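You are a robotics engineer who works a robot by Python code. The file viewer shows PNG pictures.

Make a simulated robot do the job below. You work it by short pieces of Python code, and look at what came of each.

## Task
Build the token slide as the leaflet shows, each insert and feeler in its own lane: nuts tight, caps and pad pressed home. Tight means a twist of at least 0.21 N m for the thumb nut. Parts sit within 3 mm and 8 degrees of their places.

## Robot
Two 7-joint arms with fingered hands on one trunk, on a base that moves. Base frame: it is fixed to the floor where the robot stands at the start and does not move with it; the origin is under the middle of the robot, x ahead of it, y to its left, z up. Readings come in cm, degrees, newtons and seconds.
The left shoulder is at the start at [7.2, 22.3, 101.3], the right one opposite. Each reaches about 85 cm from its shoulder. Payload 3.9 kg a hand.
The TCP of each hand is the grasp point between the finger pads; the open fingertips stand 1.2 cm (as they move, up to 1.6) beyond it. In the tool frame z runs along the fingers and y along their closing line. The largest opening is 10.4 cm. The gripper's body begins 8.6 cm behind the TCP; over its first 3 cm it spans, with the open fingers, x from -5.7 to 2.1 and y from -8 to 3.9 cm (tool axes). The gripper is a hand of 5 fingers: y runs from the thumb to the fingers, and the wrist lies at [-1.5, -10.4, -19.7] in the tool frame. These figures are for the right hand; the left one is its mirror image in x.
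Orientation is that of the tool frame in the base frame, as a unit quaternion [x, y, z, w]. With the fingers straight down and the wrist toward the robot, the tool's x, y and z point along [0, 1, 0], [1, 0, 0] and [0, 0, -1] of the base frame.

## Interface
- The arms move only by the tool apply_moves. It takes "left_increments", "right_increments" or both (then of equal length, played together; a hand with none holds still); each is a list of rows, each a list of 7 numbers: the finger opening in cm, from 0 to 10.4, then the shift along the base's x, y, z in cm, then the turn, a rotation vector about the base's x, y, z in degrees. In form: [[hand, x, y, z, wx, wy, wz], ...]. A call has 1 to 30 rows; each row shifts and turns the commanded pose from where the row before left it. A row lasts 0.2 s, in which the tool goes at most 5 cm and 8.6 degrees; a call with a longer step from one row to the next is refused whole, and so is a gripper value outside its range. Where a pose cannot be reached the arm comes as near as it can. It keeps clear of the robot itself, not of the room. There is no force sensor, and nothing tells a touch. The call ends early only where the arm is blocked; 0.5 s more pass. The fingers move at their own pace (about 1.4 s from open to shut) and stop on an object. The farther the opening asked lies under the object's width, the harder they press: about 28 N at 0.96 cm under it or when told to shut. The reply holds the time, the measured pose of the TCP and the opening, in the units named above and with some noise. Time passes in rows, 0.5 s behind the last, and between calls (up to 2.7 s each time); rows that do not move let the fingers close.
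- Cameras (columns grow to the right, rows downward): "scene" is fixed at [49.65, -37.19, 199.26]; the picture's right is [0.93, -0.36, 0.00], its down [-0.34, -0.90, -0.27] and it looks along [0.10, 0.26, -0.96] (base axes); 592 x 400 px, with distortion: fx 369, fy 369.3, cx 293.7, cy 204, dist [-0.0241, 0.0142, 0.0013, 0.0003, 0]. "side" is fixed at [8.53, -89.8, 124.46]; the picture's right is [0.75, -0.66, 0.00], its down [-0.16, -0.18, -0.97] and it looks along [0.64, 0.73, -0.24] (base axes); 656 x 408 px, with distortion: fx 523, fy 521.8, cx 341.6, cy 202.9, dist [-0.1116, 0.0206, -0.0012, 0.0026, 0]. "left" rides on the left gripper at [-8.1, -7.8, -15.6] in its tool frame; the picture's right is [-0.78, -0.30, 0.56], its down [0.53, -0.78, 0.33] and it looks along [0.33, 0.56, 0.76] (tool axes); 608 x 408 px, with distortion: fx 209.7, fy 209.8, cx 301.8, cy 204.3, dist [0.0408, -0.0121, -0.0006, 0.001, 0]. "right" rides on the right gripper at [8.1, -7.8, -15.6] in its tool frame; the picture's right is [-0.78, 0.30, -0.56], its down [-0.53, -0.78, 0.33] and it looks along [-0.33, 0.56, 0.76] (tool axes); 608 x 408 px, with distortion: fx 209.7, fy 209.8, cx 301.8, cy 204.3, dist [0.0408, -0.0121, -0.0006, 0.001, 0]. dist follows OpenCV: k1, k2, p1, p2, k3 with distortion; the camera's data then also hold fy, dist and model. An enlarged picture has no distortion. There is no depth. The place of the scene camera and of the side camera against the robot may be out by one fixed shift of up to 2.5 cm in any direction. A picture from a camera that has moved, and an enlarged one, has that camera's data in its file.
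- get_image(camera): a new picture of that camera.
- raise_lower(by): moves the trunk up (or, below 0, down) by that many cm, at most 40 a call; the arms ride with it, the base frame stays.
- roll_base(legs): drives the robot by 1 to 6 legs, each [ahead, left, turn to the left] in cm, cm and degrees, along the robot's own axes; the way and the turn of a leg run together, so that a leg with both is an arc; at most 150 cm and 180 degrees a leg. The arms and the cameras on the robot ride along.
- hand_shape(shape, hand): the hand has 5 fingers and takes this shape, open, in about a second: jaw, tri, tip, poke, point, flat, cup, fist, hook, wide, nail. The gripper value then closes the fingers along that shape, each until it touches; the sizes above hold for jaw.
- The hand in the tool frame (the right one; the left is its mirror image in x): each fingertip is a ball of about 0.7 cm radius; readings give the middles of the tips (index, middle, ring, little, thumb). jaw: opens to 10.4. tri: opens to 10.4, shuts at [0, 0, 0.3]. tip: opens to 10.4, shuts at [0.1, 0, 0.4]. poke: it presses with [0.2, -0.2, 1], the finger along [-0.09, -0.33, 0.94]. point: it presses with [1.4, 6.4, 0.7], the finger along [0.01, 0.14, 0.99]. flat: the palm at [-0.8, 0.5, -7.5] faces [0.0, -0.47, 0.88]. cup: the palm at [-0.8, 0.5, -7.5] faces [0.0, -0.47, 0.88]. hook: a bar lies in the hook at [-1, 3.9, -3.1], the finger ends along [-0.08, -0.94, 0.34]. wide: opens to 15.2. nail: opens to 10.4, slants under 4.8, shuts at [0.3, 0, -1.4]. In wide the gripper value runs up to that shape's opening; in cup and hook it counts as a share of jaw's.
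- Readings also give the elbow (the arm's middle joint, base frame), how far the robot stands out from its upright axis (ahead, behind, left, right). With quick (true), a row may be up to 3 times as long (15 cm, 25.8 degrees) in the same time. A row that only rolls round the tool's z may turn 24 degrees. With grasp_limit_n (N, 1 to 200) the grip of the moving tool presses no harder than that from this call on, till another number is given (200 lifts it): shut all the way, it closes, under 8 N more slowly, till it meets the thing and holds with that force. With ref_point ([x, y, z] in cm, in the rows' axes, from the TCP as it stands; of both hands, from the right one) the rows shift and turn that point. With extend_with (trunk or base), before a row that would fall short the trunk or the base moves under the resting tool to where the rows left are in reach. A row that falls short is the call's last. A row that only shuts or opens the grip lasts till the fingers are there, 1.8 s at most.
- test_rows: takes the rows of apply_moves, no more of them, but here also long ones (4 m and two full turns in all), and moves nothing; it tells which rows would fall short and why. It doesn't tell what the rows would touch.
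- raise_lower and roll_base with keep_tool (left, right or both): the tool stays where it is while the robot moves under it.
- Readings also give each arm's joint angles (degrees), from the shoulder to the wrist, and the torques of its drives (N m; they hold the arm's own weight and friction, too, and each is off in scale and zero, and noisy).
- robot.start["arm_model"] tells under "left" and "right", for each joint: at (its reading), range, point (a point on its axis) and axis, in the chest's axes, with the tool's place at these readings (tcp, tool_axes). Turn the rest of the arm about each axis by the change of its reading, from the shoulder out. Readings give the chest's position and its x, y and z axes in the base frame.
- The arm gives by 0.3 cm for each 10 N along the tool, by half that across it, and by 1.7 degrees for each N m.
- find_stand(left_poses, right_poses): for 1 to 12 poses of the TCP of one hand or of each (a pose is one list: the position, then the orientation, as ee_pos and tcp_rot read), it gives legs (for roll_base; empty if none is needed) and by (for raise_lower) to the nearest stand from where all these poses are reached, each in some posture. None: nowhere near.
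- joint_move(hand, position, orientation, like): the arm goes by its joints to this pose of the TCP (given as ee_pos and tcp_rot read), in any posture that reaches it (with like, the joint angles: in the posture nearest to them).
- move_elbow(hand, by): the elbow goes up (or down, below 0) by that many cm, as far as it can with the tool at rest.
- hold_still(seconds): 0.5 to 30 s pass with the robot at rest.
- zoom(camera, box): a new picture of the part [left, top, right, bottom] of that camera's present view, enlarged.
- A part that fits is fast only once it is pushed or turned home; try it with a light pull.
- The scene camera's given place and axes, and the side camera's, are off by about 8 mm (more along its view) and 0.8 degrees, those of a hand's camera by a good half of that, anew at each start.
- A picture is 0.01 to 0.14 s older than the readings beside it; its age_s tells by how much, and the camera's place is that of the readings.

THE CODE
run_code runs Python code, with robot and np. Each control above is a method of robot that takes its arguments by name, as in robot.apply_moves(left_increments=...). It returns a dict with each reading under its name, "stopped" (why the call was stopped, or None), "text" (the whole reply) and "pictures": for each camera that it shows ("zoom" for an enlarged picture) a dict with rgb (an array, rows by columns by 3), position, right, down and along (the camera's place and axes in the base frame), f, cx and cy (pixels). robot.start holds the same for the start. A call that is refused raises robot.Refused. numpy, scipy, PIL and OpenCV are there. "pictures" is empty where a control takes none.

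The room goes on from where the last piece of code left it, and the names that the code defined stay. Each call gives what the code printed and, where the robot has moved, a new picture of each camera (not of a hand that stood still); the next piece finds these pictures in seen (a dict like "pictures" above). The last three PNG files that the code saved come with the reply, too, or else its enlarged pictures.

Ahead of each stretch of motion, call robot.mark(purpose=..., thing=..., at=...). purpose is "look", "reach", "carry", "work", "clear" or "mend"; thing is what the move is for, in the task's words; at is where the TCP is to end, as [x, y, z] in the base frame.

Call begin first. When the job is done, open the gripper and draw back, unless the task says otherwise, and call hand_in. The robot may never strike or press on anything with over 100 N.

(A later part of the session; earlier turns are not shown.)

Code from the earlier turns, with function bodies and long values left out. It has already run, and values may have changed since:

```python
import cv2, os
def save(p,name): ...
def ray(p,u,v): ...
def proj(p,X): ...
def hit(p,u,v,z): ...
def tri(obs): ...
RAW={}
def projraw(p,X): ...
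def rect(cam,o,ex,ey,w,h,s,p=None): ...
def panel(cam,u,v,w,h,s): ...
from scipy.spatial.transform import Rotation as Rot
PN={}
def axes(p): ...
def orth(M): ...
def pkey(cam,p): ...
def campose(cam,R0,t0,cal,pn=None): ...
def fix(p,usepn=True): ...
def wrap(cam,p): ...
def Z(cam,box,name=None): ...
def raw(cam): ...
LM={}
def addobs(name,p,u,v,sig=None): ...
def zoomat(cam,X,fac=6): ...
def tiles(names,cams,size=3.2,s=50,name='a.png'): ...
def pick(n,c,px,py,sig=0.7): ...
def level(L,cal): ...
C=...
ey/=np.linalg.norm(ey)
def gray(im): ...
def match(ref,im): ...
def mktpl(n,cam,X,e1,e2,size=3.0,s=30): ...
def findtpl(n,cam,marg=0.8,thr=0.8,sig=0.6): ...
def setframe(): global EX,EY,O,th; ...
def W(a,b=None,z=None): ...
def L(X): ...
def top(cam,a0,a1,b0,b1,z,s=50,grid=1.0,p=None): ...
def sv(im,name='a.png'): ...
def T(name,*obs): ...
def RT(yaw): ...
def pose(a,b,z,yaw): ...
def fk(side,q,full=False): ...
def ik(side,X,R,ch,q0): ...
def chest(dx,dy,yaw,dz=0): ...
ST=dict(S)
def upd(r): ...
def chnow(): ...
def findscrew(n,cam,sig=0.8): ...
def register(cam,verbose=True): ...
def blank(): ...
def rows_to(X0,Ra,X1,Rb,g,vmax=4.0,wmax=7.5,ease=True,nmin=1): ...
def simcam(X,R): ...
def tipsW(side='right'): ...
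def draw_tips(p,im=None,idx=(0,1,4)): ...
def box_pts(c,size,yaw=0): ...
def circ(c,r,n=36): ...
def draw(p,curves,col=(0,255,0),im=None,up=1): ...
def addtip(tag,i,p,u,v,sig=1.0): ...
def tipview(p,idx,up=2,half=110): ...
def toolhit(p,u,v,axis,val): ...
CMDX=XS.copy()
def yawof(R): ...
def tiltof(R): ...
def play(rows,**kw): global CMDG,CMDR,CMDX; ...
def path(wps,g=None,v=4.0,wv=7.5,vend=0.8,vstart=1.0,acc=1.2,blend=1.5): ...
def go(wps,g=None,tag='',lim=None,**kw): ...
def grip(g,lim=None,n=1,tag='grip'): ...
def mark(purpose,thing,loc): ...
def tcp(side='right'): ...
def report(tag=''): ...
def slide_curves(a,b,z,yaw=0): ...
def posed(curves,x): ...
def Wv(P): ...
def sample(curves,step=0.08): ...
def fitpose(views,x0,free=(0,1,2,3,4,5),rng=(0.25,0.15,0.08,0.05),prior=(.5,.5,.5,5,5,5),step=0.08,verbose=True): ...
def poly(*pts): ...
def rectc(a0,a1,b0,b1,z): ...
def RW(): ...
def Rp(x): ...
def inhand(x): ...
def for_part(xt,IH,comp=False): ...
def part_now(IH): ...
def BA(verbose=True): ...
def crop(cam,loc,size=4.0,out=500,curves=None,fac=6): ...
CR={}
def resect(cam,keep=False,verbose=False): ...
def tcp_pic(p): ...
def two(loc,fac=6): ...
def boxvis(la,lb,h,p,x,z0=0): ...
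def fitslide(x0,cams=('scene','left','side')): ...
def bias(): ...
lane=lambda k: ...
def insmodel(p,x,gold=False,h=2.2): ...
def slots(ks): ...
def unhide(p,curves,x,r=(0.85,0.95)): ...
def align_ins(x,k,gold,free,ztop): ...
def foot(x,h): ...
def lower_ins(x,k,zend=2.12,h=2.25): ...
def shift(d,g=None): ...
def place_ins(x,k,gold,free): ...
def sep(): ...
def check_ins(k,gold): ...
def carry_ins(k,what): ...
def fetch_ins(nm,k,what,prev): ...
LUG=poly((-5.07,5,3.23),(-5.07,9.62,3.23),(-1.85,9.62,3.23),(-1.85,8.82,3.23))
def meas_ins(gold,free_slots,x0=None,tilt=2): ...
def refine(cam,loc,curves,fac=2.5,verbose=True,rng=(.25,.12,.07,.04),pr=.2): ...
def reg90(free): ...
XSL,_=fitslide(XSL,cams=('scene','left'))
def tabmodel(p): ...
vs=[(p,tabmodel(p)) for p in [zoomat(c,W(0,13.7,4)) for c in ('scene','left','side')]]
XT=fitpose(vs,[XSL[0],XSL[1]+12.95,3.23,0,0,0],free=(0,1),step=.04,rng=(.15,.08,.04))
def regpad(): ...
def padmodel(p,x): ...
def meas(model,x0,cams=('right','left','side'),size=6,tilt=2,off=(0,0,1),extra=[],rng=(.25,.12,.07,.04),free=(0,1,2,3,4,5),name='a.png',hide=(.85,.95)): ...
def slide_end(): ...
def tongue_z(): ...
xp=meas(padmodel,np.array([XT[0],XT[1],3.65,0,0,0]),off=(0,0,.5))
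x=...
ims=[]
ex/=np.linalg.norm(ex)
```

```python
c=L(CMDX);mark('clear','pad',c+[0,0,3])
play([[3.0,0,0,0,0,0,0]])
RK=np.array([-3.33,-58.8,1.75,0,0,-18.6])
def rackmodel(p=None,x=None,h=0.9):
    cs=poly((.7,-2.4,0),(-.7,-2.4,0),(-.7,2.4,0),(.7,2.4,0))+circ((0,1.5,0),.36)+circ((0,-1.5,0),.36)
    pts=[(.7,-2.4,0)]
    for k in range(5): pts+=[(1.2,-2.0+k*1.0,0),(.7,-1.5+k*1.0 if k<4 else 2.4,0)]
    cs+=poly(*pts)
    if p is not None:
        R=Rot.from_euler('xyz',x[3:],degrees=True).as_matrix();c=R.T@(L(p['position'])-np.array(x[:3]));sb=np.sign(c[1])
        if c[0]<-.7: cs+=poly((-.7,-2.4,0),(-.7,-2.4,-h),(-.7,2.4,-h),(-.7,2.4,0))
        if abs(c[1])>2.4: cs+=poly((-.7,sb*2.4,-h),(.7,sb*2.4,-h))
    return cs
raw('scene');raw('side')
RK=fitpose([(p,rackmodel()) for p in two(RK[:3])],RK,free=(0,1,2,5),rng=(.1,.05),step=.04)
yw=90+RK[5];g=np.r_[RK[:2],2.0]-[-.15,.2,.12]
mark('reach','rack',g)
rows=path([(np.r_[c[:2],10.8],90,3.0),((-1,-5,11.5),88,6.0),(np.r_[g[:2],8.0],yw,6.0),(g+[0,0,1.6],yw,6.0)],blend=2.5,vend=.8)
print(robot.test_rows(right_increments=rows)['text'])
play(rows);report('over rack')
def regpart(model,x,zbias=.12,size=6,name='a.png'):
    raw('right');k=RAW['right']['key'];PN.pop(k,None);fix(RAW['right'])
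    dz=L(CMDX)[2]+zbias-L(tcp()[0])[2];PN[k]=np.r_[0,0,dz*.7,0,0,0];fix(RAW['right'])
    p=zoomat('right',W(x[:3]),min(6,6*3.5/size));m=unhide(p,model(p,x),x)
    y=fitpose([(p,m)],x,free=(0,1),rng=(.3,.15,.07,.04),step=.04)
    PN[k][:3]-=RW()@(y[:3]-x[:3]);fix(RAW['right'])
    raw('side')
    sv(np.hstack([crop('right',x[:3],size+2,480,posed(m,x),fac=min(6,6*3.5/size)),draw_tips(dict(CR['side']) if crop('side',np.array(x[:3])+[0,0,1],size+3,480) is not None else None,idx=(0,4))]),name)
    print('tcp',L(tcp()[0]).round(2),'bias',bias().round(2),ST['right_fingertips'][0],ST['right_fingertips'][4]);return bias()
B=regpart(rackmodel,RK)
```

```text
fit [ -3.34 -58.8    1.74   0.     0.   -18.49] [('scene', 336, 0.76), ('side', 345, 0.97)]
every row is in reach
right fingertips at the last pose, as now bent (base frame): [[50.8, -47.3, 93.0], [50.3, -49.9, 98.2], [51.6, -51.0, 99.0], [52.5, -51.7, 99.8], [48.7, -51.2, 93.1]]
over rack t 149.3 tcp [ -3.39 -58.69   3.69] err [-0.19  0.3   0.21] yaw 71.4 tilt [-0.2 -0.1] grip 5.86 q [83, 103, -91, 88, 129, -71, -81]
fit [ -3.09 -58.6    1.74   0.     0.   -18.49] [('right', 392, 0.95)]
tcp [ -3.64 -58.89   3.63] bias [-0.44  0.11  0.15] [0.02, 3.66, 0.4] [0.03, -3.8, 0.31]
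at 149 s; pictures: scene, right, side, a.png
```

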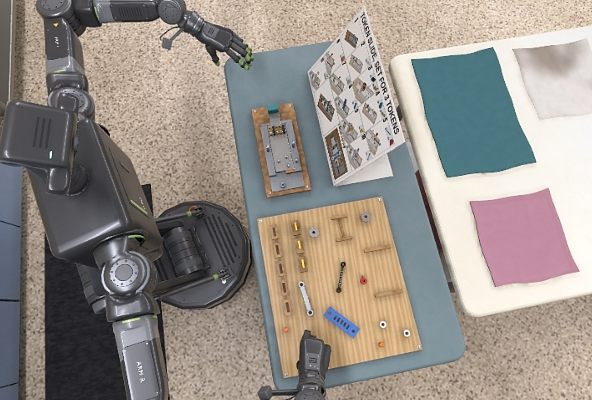

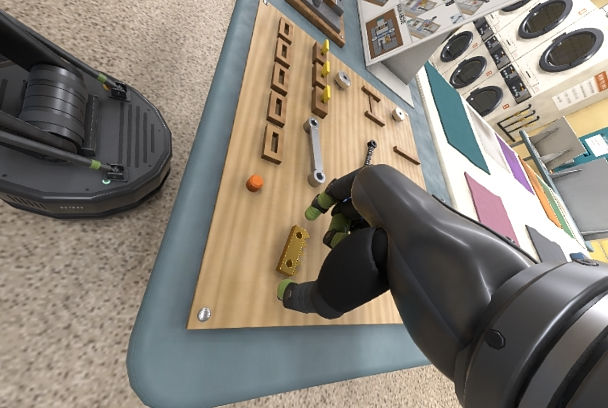

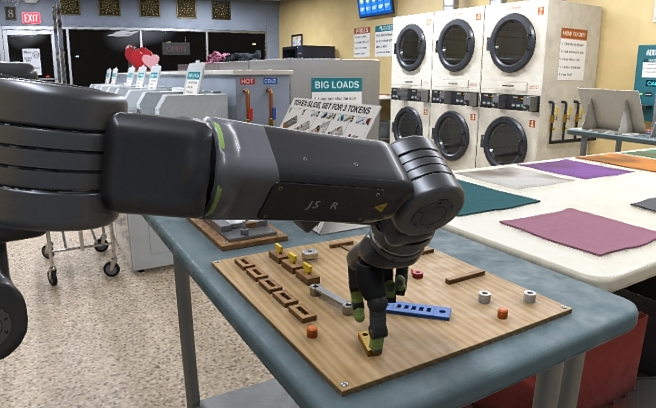

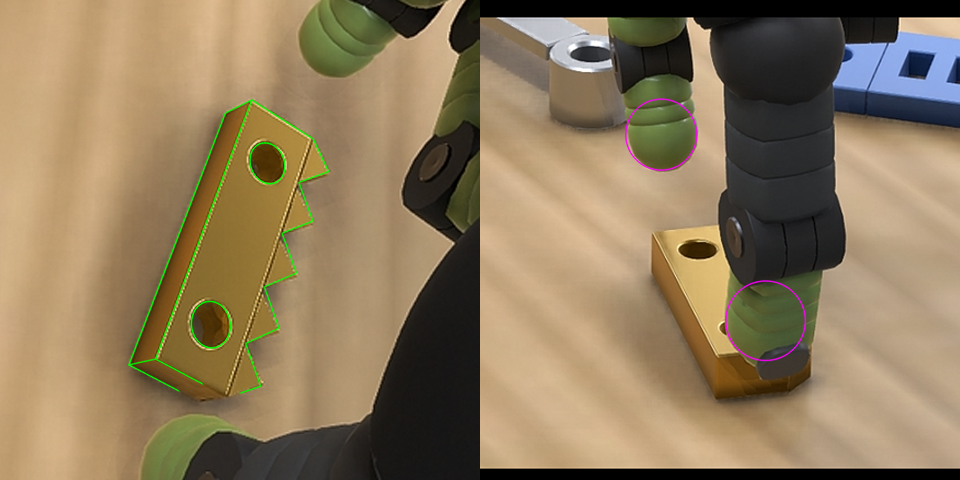

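```python
raw('scene');resect('left')
def cylsil(p,x,r,z0,z1):
    c=L(p['position'])[:2]-np.array(x[:2]);c/=np.linalg.norm(c);n=np.array([-c[1],c[0]])
    return poly((*(n*r),z0),(*(n*r),z1))+poly((*(-n*r),z0),(*(-n*r),z1))
def arc(p,x,r,z,near=True,span=80):
    c=L(p['position'])[:2]-np.array(x[:2]);a0=np.arctan2(c[1],c[0])+(0 if near else np.pi)
    t=a0+np.radians(np.linspace(-span,span,17));return [np.c_[r*np.cos(t),r*np.sin(t),np.full(17,z)]]
def fitpin(loc,r,h,cams=('scene','left','side')):
    x0=np.r_[loc,0,0,0];v_=[]
    for c in cams:
        p=zoomat(c,W(x0[:3]+[0,0,h/2]));v_.append((p,cylsil(p,x0,r,0.05,h-.2)+arc(p,x0,r,0)))
    x=fitpose(v_,x0,free=(0,1),rng=(.12,.06,.04),step=.03)
    return x,np.vstack([crop(p['cam'],x[:3]+[0,0,h/2],h+1.2,240,posed(m+circ((0,0,h),r-.1),x)) for p,m in v_])
PIN={};ims=[]
for n,loc,r_,h in (('r1',(1.15,-3.15,3.23),.28,1.2),('r2',(1.15,-6.15,3.23),.28,1.2),('s',(-1.43,-4.2,3.23),.29,1.6),('P',(4.04,-5.18,3.23),.29,1.75),('S',(-1.37,-11.7,3.2),.29,1.75)):
    PIN[n],im=fitpin(loc,r_,h);ims.append(im)
sv(np.hstack(ims),'a.png')
go([(np.r_[RK[:2]+[.08,-.03],1.98]-B,yw,6.0)],v=.8,vend=.3,vstart=.5,tag='down')
play([[0,0,0,0,0,0,0]],grasp_limit_n=10);print('grip',sep(),ST['right_fingertips'][0],ST['right_fingertips'][4])
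raw('right');sv(np.hstack([crop('right',RK[:3],7,480,fac=3.5),crop('side',RK[:3],7,480)]),'b.png')
```

```text
numpy/_core/fromnumeric.py:3860: RuntimeWarning: Mean of empty slice.
  return _methods._mean(a, axis=axis, dtype=dtype,
numpy/_core/_methods.py:144: RuntimeWarning: invalid value encountered in scalar divide
  ret = ret.dtype.type(ret / rcount)
fit [ 1.22 -3.22  3.23  0.    0.    0.  ] [('scene', 60, 0.6), ('left', 30, 1.0), ('side', 0, nan)]
fit [ 1.23 -6.27  3.23  0.    0.    0.  ] [('scene', 71, 0.46), ('left', 27, 0.89), ('side', 14, 1.0)]
fit [-1.37 -4.25  3.23  0.    0.    0.  ] [('scene', 80, 0.59), ('left', 21, 0.95), ('side', 11, 0.73)]
fit [ 4.   -5.19  3.23  0.    0.    0.  ] [('scene', 84, 0.73), ('left', 81, 0.96), ('side', 10, 0.6)]
fit [ -1.4 -11.7   3.2   0.    0.    0. ] [('scene', 91, 0.78), ('left', 65, 0.94), ('side', 70, 0.83)]
down t 150.5 tcp [ -3.11 -58.7    2.05] err [-0.29  0.23  0.21] yaw 71.5 tilt [-0.3 -0.3] grip 5.81 q [82, 102, -94, 87, 131, -68, -83]
grip 5.32 [-0.01, 3.43, 0.36] [0.08, -3.29, 0.3]
at 151 s; pictures: scene, right, side, a.png, b.png
```

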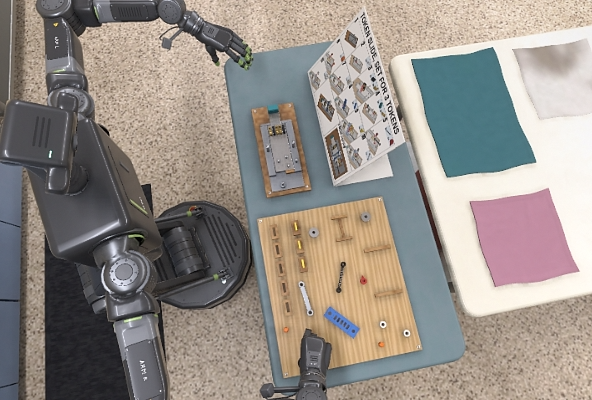

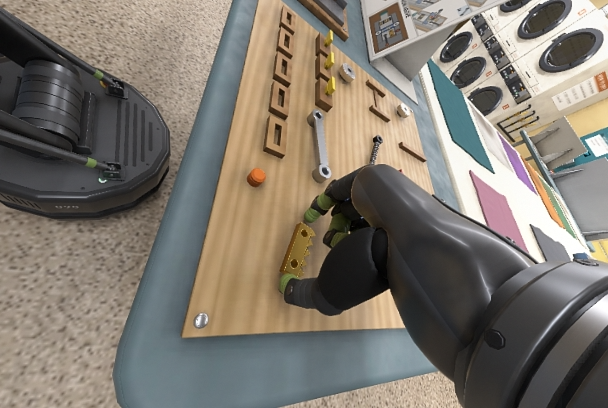

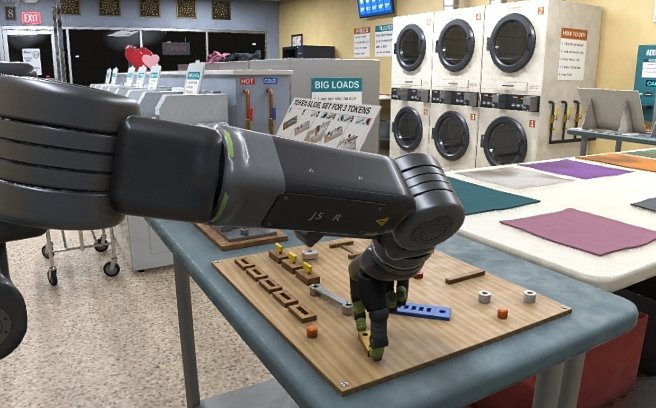

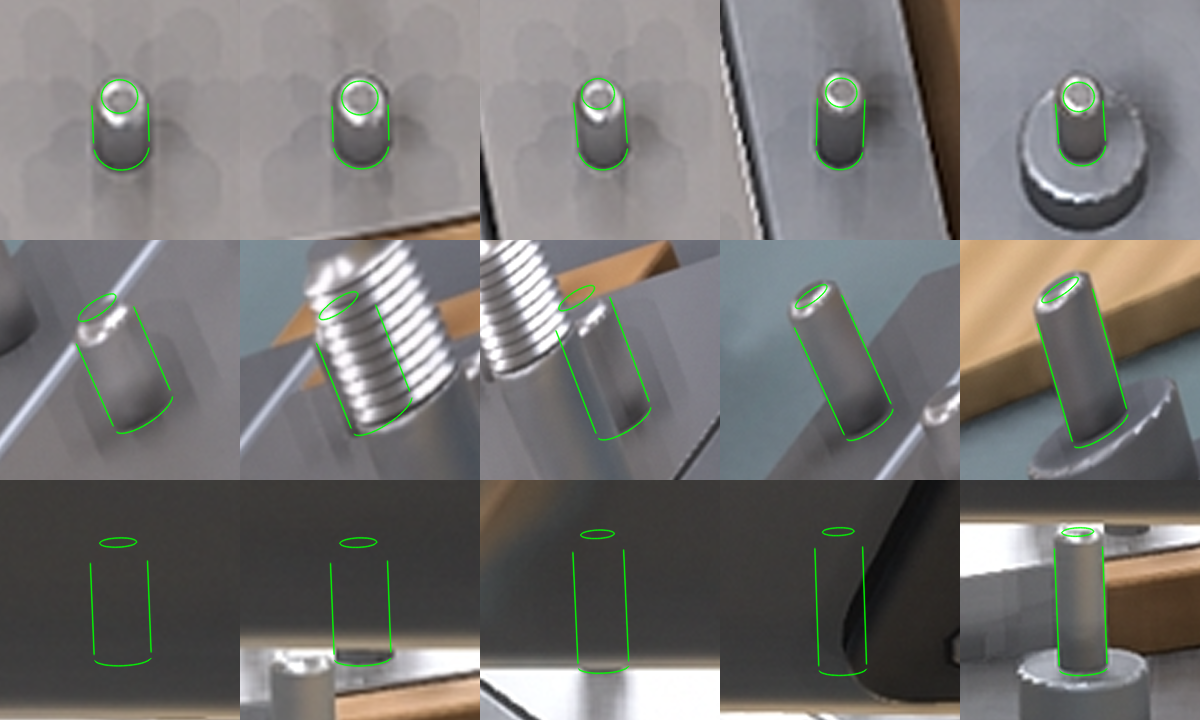

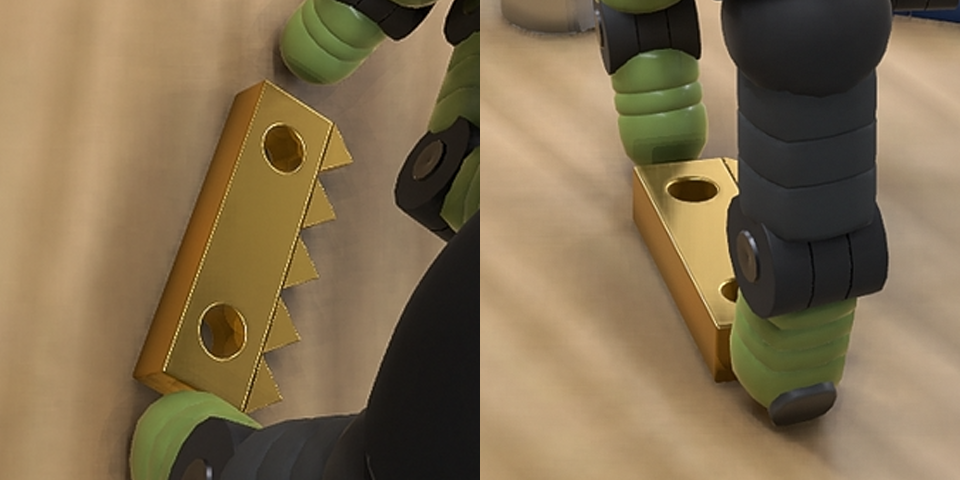

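```python
play([[0,0,0,0.13,0,0,0],[0,0,0,0,0,0,0],[0,0,0,0,0,0,0]]);report();print('grip',sep(),ST['right_fingertips'][0],ST['right_fingertips'][4])
sv(np.hstack([crop('right',RK[:3],7,480,fac=3.5),crop('side',RK[:3],7,480)]),'b.png')
```

```text
t 152.4 tcp [ -2.94 -58.5    2.  ] err [-0.12  0.43  0.04] yaw 71.5 tilt [-0.3 -0.2] grip 4.34 q [82, 102, -93, 87, 131, -68, -83]
grip 4.379999999999999 [0.06, 2.88, 0.37] [0.03, -2.9, 0.42]
at 152 s; pictures: scene, right, side, b.png
```

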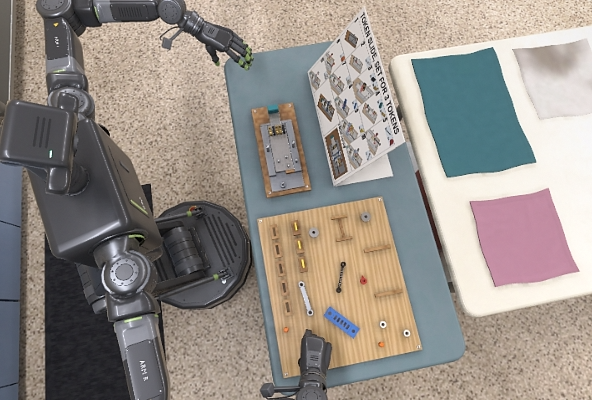

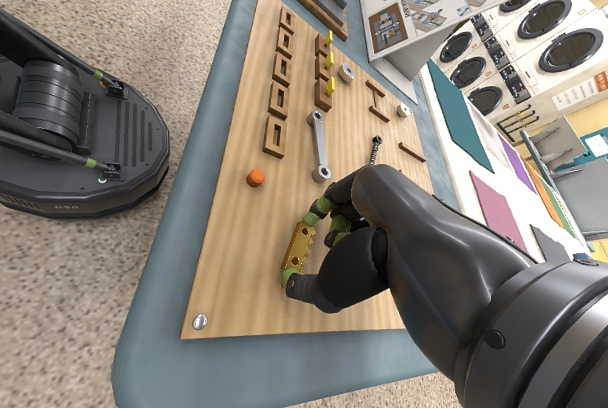

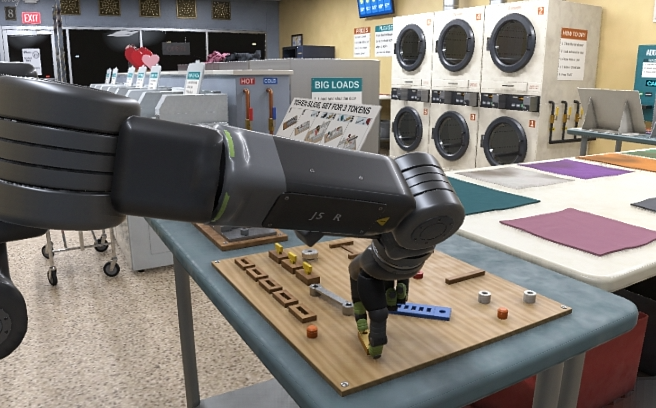

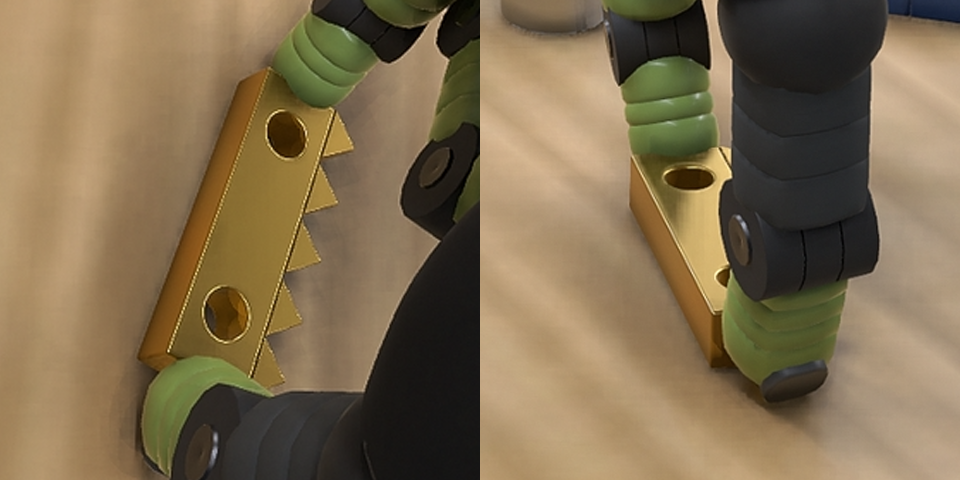

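```python
RT_=np.r_[(PIN['r1'][:2]+PIN['r2'][:2])/2,4.13,0,0,0]
h=np.r_[RT_[:2]+[.05,0],5.85]-[-.14,.22,.12];c=L(CMDX)
mark('carry','rack',h-[0,0,1.4])
go([(c+[0,0,2.5],yw),((c[0]+1,c[1]+7,8),yw+4),((h[0],h[1]-4,8.3),90),(np.r_[h[:2],7.8],90),(h,90)],blend=2.0,vend=.5,vstart=.5,tag='hover');print(ST['right_fingertips'])
END=poly((-5.07,-3,3.23),(-5.07,-8.17,3.23),(-2.88,-8.17,3.23))+poly((-5.07,-8.3,2.03),(-5.07,-12.95,2.03),(0,-12.95,2.03))
def regend(loc=(-1.5,-3,3.5)):
    resect('right',verbose=True);resect('left');raw('side')
    refine('right',loc,poly((-5.07,8,3.23),(-5.07,-8.17,3.23),(-2.88,-8.17,3.23))+circ(L(LM['postN']),.31)+poly((-7.0,-10,1.23),(-7.0,10,1.23))+circ(np.r_[PIN['S'][:2],3.2],.79),1.8)
    refine('left',(-1.5,7,3.2),LUG,4,rng=(.12,.07,.04),pr=.02)
regend();t=L(tcp()[0])
pins=lambda ns,h:sum([circ(PIN[n][:3]+[0,0,h],.18) for n in ns],[])
xr=meas(rackmodel,np.r_[t+[-.05,0,-.3],0,0,0],off=(0,0,-.6),size=7,tilt=4,extra=pins(['r1','r2'],1.05)+pins(['s'],1.45)+pins(['P'],1.75));print(xr[:3]-RT_[:3])
```

```text
hover t 157.6 tcp [ 1.18 -4.66  5.72] err [-0.23  0.3  -0.01] yaw 90.1 tilt [-0.1 -0.1] grip 4.19 q [88, 35, -88, 95, 98, -54, -19]
[[0.06, 2.88, 0.37], [-0.83, -0.15, -5.92], [-2.51, -0.45, -6.52], [-3.64, -0.63, -6.99], [0.05, -3.0, 0.28]]
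resect right 7 ['S1', 'S2', 'S4', 'L3', 'L6', 'L9', 'L12'] pn [-0.11 -0.01  0.03] [ 0.03  0.   -0.01] rms 0.39
refine right [-0.017  0.021 -0.084]
refine left [-0.009  0.003 -0.013]
fit [ 1.   -4.67  5.42 -0.51 -1.25 -1.06] [('right', 296, 0.96), ('left', 196, 0.8), ('side', 268, 0.86)]
tcp [ 1.09 -4.71  5.83] bias [-0.32  0.25  0.1 ]
[-0.223  0.077  1.293]
at 158 s; pictures: scene, right, side, a.png
```

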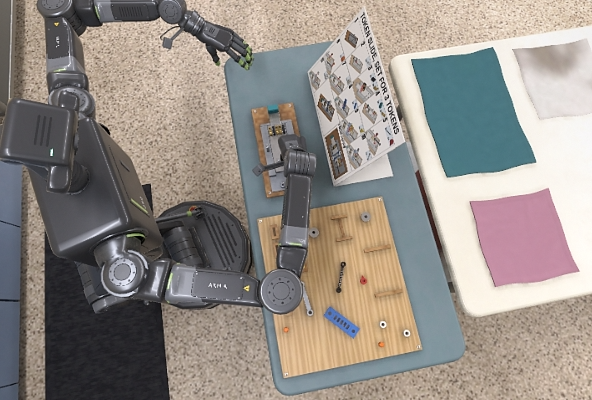

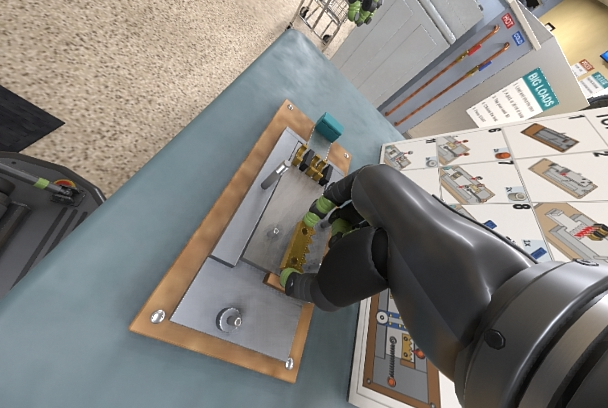

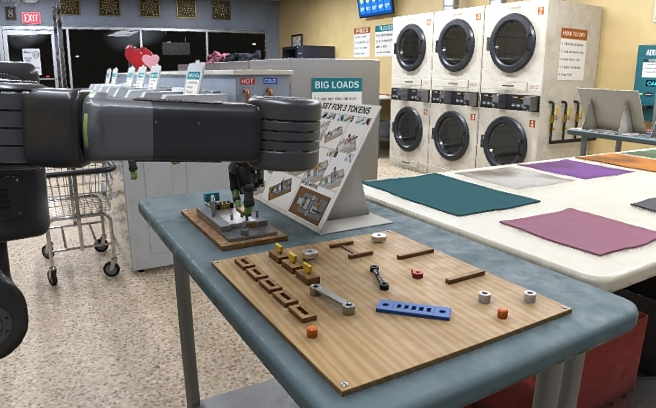

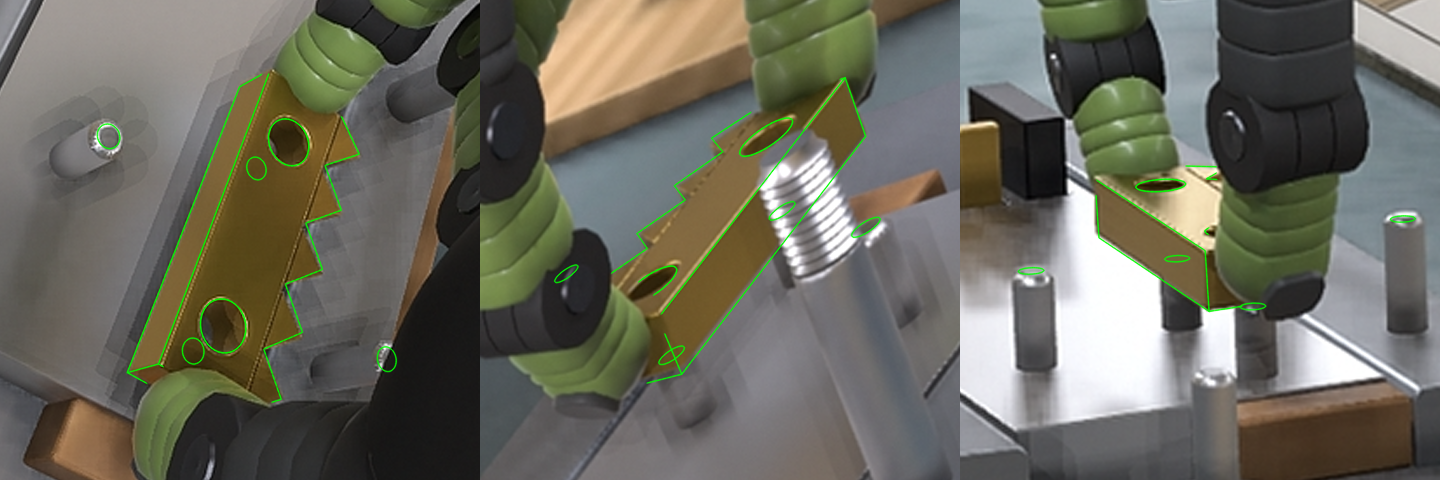

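```python
p=zoomat('side',W(1,-4.7,3.6))
for n in ('r1','r2','s','P'):
    x=fitpose([(p,cylsil(p,PIN[n],.29,0.03,.5)+arc(p,PIN[n],.29,0))],PIN[n],free=(0,1),rng=(.1,.05),step=.03,prior=(.3,.1,1,1,1,1))
RT_[0]+=0.03
IH=inhand(xr)
go([for_part((RT_[0],RT_[1],5.3,0,0,0),IH,comp=True)],v=1.3,vstart=1.3,vend=1.3)
regend();xr=meas(rackmodel,np.r_[RT_[:2],5.3,0,0,0],off=(0,0,-.6),size=7,tilt=4,extra=pins(['r1','r2'],1.05)+pins(['s'],1.45)+pins(['P'],1.75));print(xr[:3]-RT_[:3])
```

```text
fit [ 1.25 -3.19  3.23  0.    0.    0.  ] [('side', 36, 1.0)]
fit [ 1.25 -6.26  3.23  0.    0.    0.  ] [('side', 37, 0.97)]
fit [-1.35 -4.26  3.23  0.    0.    0.  ] [('side', 36, 1.0)]
fit [ 4.04 -5.1   3.23  0.    0.    0.  ] [('side', 36, 0.83)]
 t 158.3 tcp [ 1.44 -4.67  5.59] err [-0.24  0.37 -0.02] yaw 91.3 tilt [ 1.2 -0.7] grip 4.19 q [87, 35, -87, 93, 101, -55, -23]
resect right 7 ['S1', 'S2', 'S4', 'L3', 'L6', 'L9', 'L12'] pn [-0.01 -0.09 -0.01] [-0.35 -0.11 -0.14] rms 0.47
refine right [-0.016  0.037 -0.192]
refine left [-0.007  0.006 -0.015]
fit [ 1.41 -4.69  5.23  0.11 -0.89  0.17] [('right', 349, 0.92), ('left', 154, 0.8), ('side', 283, 0.9)]
tcp [ 1.46 -4.8   5.77] bias [-0.21  0.25  0.17]
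[0.158 0.05  1.097]
at 158 s; pictures: scene, right, side, a.png
```

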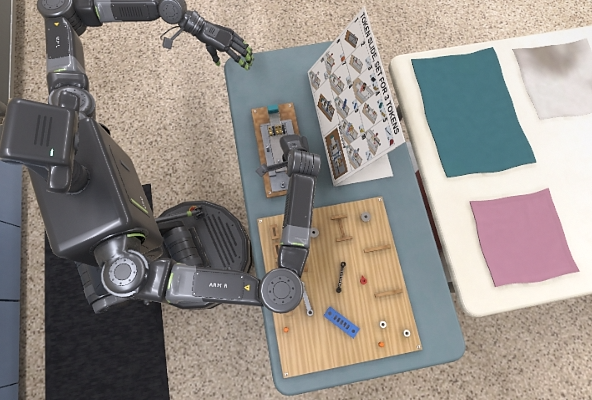

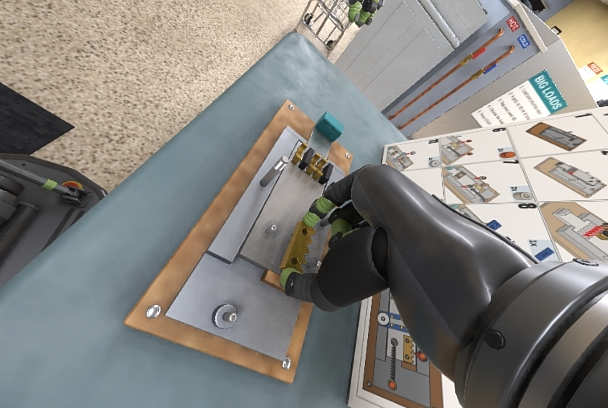

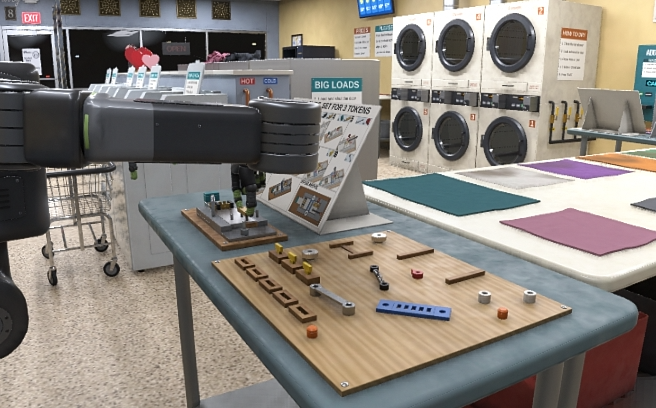

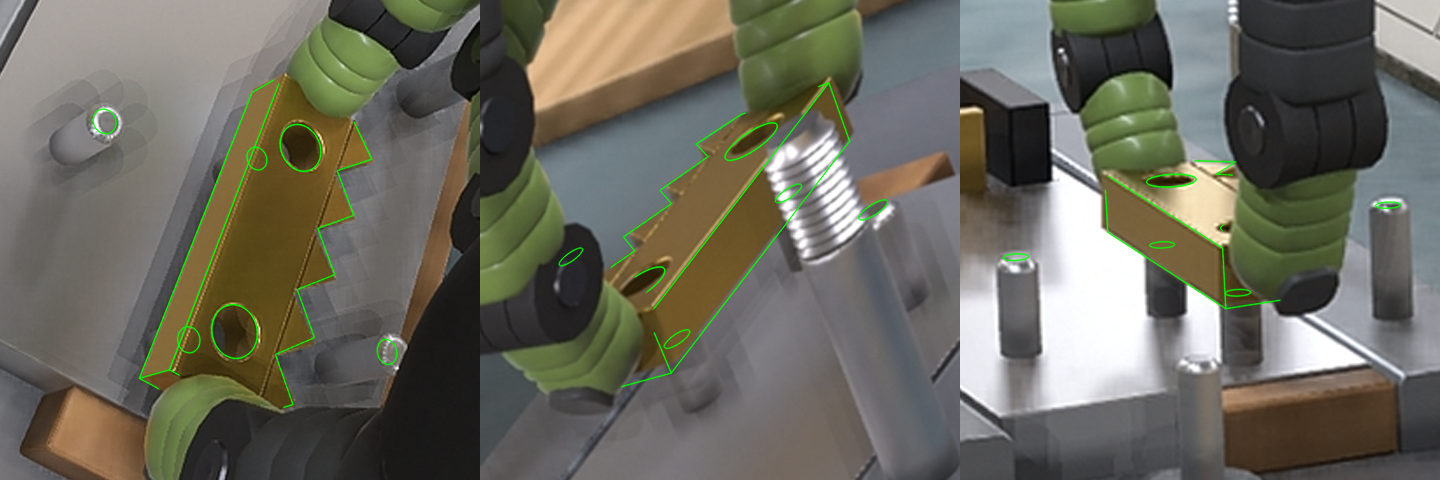

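```python
d=RW()@np.array([-0.11,-0.03,0])
play([[0]+[float(v) for v in d]+[0,0,0],[0,0,0,-.12,0,0,0],[0,0,0,-.18,0,0,0],[0,0,0,-.2,0,0,0]]);report()
regend();xr=meas(rackmodel,np.r_[RT_[:2],4.8,0,0,0],off=(0,0,-.6),size=7,tilt=4);print(xr[:3]-RT_[:3],ST['right_fingertips'][0],ST['right_fingertips'][4])
```

```text
t 159.3 tcp [ 1.46 -4.82  5.14] err [-0.11  0.25  0.04] yaw 91.3 tilt [ 1.3 -0.7] grip 4.19 q [87, 35, -87, 93, 100, -54, -23]
resect right 6 ['S1', 'S2', 'S4', 'L3', 'L6', 'L9'] pn [-0.11  0.01  0.04] [-0.1  -0.07 -0.03] rms 0.47
refine right [-0.021  0.047 -0.185]
refine left [-0.006  0.008 -0.015]
fit [ 1.31 -4.76  4.84  0.69 -0.49  0.52] [('right', 354, 0.96), ('left', 180, 0.84), ('side', 264, 0.89)]
tcp [ 1.37 -4.88  5.37] bias [-0.2   0.2   0.26]
[ 0.057 -0.017  0.708] [0.06, 2.88, 0.37] [0.05, -3.0, 0.28]
at 159 s; pictures: scene, right, side, a.png
```

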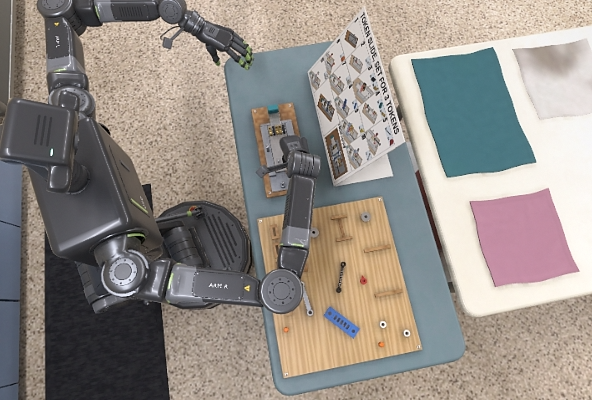

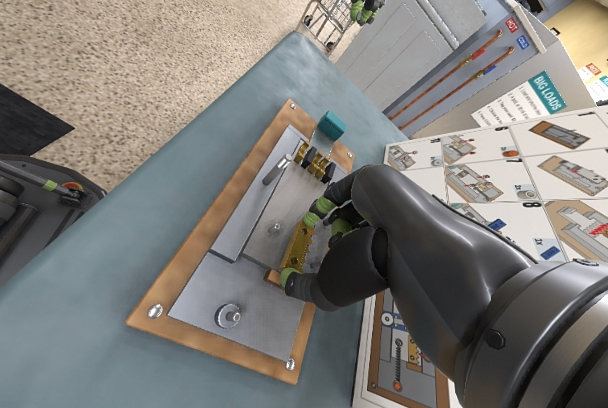

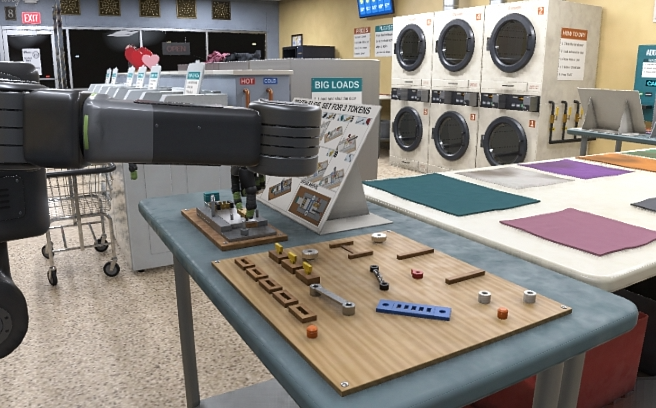

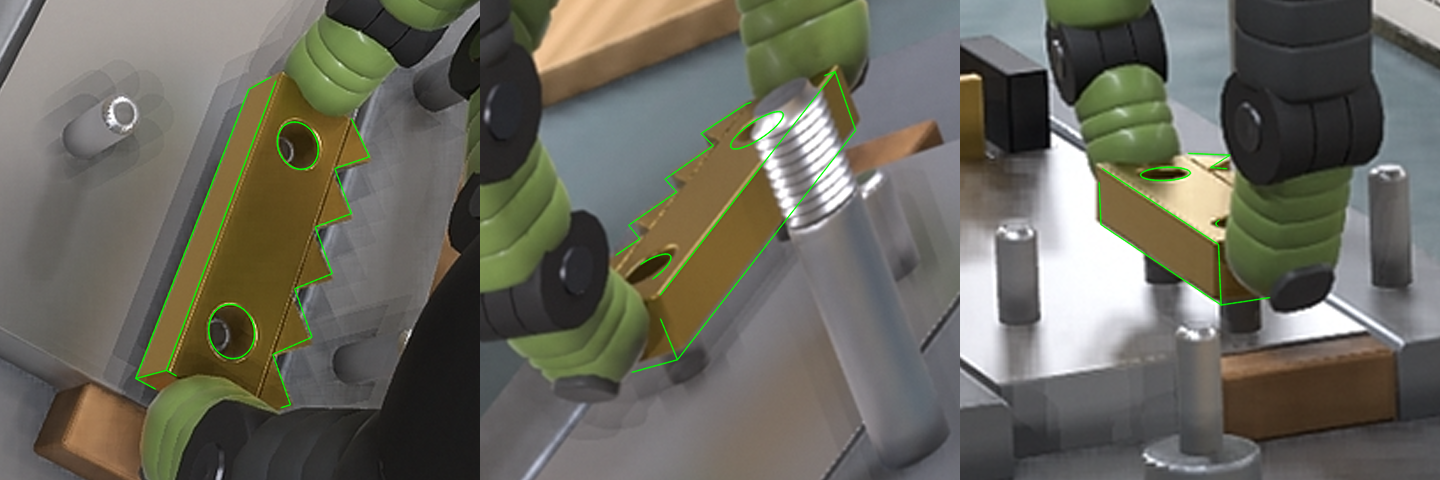

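```python
d=RW()@np.array([-0.03,0,-.3])
play([[0]+[float(v) for v in d]+[0,0,0],[0,0,0,-.33,0,0,0]]);report('seated')
c=L(CMDX);mark('clear','rack',c+[0,0,3])
play([[5.8,0,0,0.06,0,0,0],[5.8,0,0,0,0,0,0],[5.8,0,0,0,0,0,0]])
e1,e2=L(LM['eye1']),L(LM['eye2']);dd=e1-e2
SP=np.r_[(e1+e2)/2,0,0,-np.degrees(np.arctan2(dd[0],dd[1]))]
def ringmodel(p,x,c,ro,ri,h,inner=True):
    """ring with its top at the part's z=0, centre c in the part's frame"""
    R=Rot.from_euler('xyz',x[3:],degrees=True).as_matrix();v=R.T@(L(p['position'])-np.array(x[:3]))-np.r_[c,0]
    a0=np.arctan2(v[1],v[0]);t=a0+np.radians(np.linspace(-90,90,19));n=np.array([-np.sin(a0),np.cos(a0)])
    cs=circ((c[0],c[1],0),ro-.02)+[np.c_[c[0]+ro*np.cos(t),c[1]+ro*np.sin(t),np.full(19,-h)]]
    for s_ in(-1,1): cs+=poly((*(c+s_*n*ro),-.03),(*(c+s_*n*ro),-h))
    if inner: cs+=circ((c[0],c[1],0),ri)
    return cs
def springmodel(p,x): return ringmodel(p,x,np.array([0,3.75]),.75,.43,.9)+ringmodel(p,x,np.array([0,-3.75]),.75,.43,.9)
yw=90+SP[5];g=np.r_[SP[:2],2.05]-[-.25,.18,.12]
mark('reach','spring',g)
go([(np.r_[c[:2],7.6],90,5.8),((2.5,-12,8.3),86,10.0),(np.r_[g[:2],7.0],yw,10.0),(g+[0,0,1.5],yw,10.0)],blend=2.2,vend=.8,tag='over spring')
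B=regpart(springmodel,SP,size=10)
raw('scene');resect('left')
xr=fitpose([(p,rackmodel()) for p in (zoomat('scene',W(RT_[:3])),zoomat('left',W(RT_[:3])))],RT_,rng=(.12,.06,.04),step=.04,free=(0,1,2,5))
sv(np.hstack([crop(c,RT_[:3],9,450,posed(rackmodel(),xr)) for c in ('scene','left')]),'b.png')
```

```text
seated t 160.0 tcp [ 1.42 -4.84  4.57] err [-0.12  0.23  0.09] yaw 91.2 tilt [ 1.2 -0.7] grip 4.21 q [86, 35, -88, 93, 100, -54, -23]
over spring t 165.7 tcp [ 10.24 -41.7    3.48] err [-0.12  0.29  0.05] yaw 67.6 tilt [-0.1 -0. ] grip 9.54 q [82, 76, -85, 84, 117, -60, -53]
fit [ 10.06 -41.79   1.75   0.     0.   -22.7 ] [('right', 118, 0.53)]
tcp [ 10.3  -41.72   3.53] bias [-0.07  0.27  0.1 ] [-0.01, 5.57, 0.41] [-0.05, -5.82, 0.26]
fit [ 1.22 -4.78  4.09  0.    0.    0.72] [('scene', 295, 0.67), ('left', 236, 0.84)]
at 166 s; pictures: scene, right, side, a.png, b.png
```

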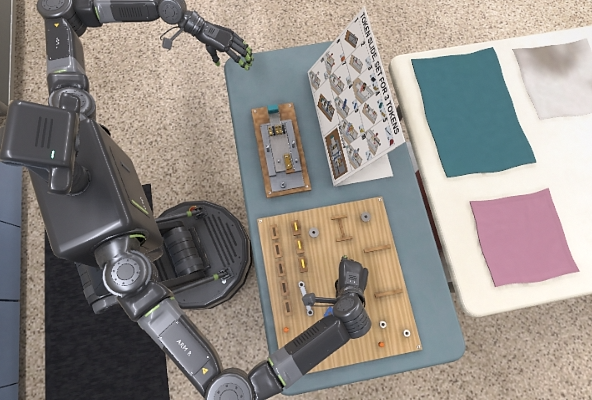

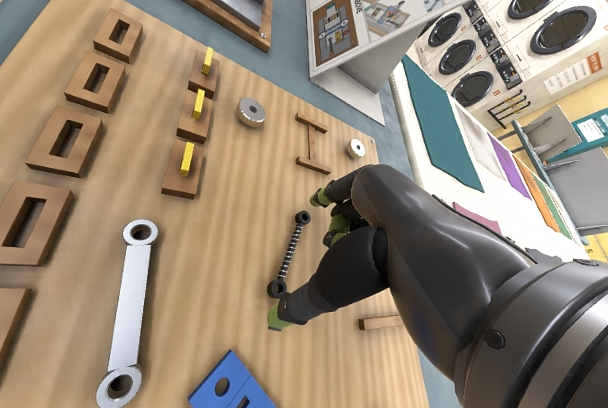

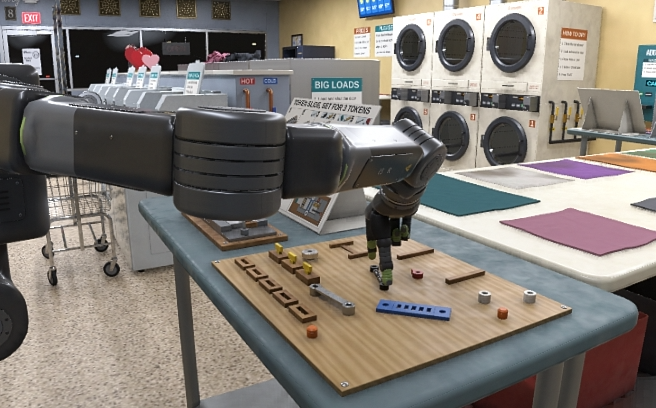

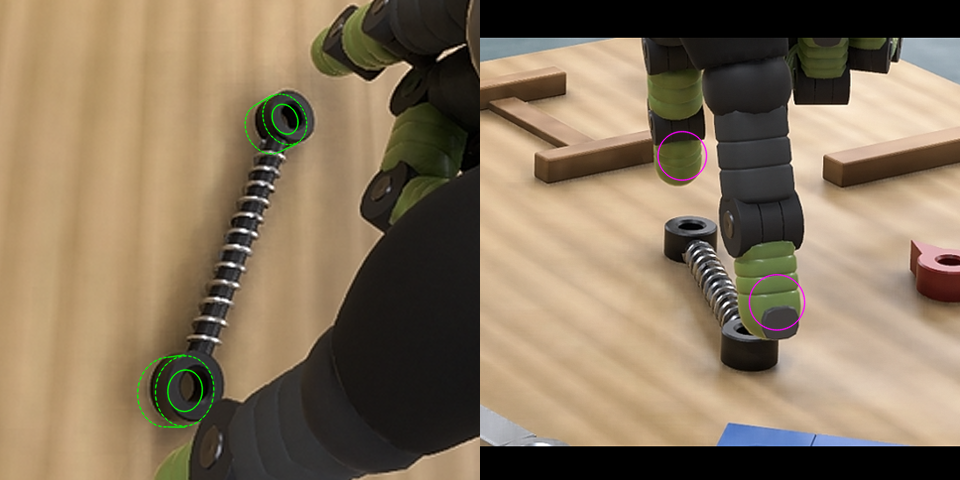

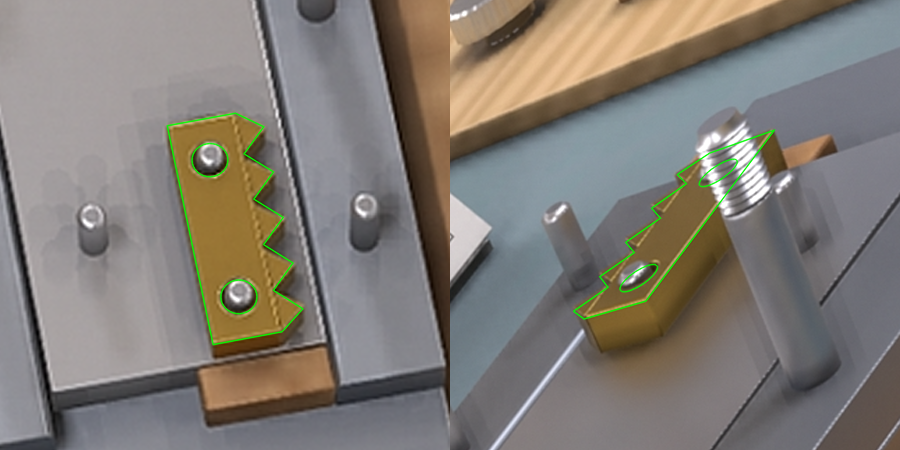

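```python
def coarse(views,x0,rng=(.5,.5,0),st=.05):
    V=[]
    for p,cs in views:
        im=cv2.GaussianBlur(np.sqrt(np.asarray(p['rgb']).astype('float32')+8)*16,(0,0),1.5)
        gx=cv2.Sobel(im,cv2.CV_32F,1,0)/8;gy=cv2.Sobel(im,cv2.CV_32F,0,1)/8
        P,D=sample(posed(cs,np.array(x0,float)),.1)
        if len(P)==0: continue
        X=Wv(P);q=proj(p,X);t=proj(p,Wv(P+D*.02))-q;t/=np.linalg.norm(t,axis=1,keepdims=True)+1e-9;n=np.c_[-t[:,1],t[:,0]]
        J=np.stack([(proj(p,X+RW()[:,k]*.1)-q)/.1 for k in range(3)],-1);V.append((gx,gy,q,n,J))
    G=np.stack(np.meshgrid(*[np.arange(-r,r+1e-6,st) if r>0 else [0.] for r in rng],indexing='ij'),-1).reshape(-1,3)
    sc=np.zeros(len(G))
    for gx,gy,q,n,J in V:
        Q=np.round(q[None]+np.einsum('nij,gj->gni',J,G)).astype(int);u=np.clip(Q[...,0],0,gx.shape[1]-1);v=np.clip(Q[...,1],0,gx.shape[0]-1)
        g=np.linalg.norm(gx[v,u]*n[None,:,0:1]+gy[v,u]*n[None,:,1:2],axis=-1);sc+=np.minimum(g,10).sum(1)
    x=np.array(x0,float);x[:3]+=G[sc.argmax()];return x
def regpart(model,x,zbias=.12,size=6,name='a.png'):
    raw('right');k=RAW['right']['key'];PN.pop(k,None);fix(RAW['right'])
    dz=L(CMDX)[2]+zbias-L(tcp()[0])[2];PN[k]=np.r_[0,0,dz*.7,0,0,0];fix(RAW['right'])
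    p=zoomat('right',W(x[:3]),min(6,6*3.5/size));m=unhide(p,model(p,x),x)
    y=fitpose([(p,m)],coarse([(p,m)],x),free=(0,1),rng=(.1,.06,.04),step=.04)
    PN[k][:3]-=RW()@(y[:3]-x[:3]);fix(RAW['right'])
    raw('side');crop('side',np.array(x[:3])+[0,0,1],size+3,480)
    sv(np.hstack([crop('right',x[:3],size+2,480,posed(m,x),fac=min(6,6*3.5/size)),draw_tips(CR['side'],idx=(0,4))]),name)
    print('tcp',L(tcp()[0]).round(2),'bias',bias().round(2),ST['right_fingertips'][0],ST['right_fingertips'][4]);return bias()
def meas(model,x0,cams=('right','left','side'),size=6,tilt=2,off=(0,0,1),extra=[],rng=(.15,.1,.06,.04),free=(0,1,2,3,4,5),name='a.png',hide=(.85,.95),search=(.4,.4,.3),yawp=3):
    vs=[]
    for c in cams:
        p=zoomat(c,W(np.array(x0[:3])+off),min(6,6*4.8/size) if c=='right' else min(6,6*9/size));vs.append((p,unhide(p,model(p,x0),x0,hide)))
    x1=coarse(vs,x0,search) if search else x0
    vs=[(p,unhide(p,model(p,x1),x1,hide)) for p,_ in vs]
    x=fitpose(vs,x1,rng=rng,step=.04,prior=(.3,.3,.3,tilt,tilt,yawp),free=free)
    sv(np.hstack([crop(p['cam'],np.array(x0[:3])+off,size,480,posed(unhide(p,model(p,x),x,hide),x)+extra,fac=min(6,6*4.2/size) if p['cam']=='right' else min(6,6*8/size)) for p,_ in vs]),name)
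    print('tcp',L(tcp()[0]).round(2),'bias',bias().round(2));return x
B=regpart(springmodel,SP,size=10)
resect('left');PIN['s'],im=fitpin(PIN['s'][:3],.29,1.45,cams=('scene',))
```

```text
fit [ 10.34 -41.69   1.75   0.     0.   -22.7 ] [('right', 242, 0.7)]
tcp [ 10.02 -41.83   3.53] bias [-0.35  0.16  0.1 ] [-0.01, 5.57, 0.41] [-0.05, -5.82, 0.26]
fit [-1.37 -4.24  3.23  0.    0.    0.  ] [('scene', 74, 0.7)]
at 166 s; pictures: a.png
```

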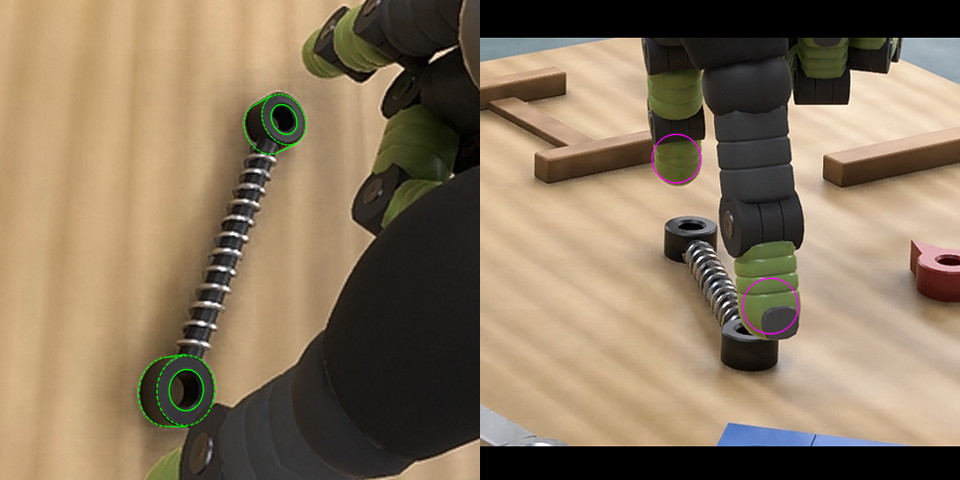

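```python
ax=np.array([np.sin(np.radians(22.7)),np.cos(np.radians(22.7))])
go([(np.r_[SP[:2]+ax*.08,2.02]-B,yw,10.0)],v=.7,vend=.3,vstart=.5,tag='down')
play([[7.5,0,0,0,0,0,0]]*2,grasp_limit_n=7);print('grip',sep(),ST['right_fingertips'][0],ST['right_fingertips'][4])
raw('right');sv(np.hstack([crop('right',SP[:3],13,600,fac=2),crop('side',SP[:3],9,600)]),'b.png')
```

```text
down t 166.8 tcp [ 10.36 -41.73   1.82] err [-0.13  0.16 -0.1 ] yaw 67.6 tilt [-0.  0.] grip 9.54 q [80, 75, -85, 84, 117, -58, -54]
grip 8.549999999999999 [-0.04, 4.97, 0.47] [-0.01, -4.98, 0.42]
at 169 s; pictures: scene, right, side, b.png
```

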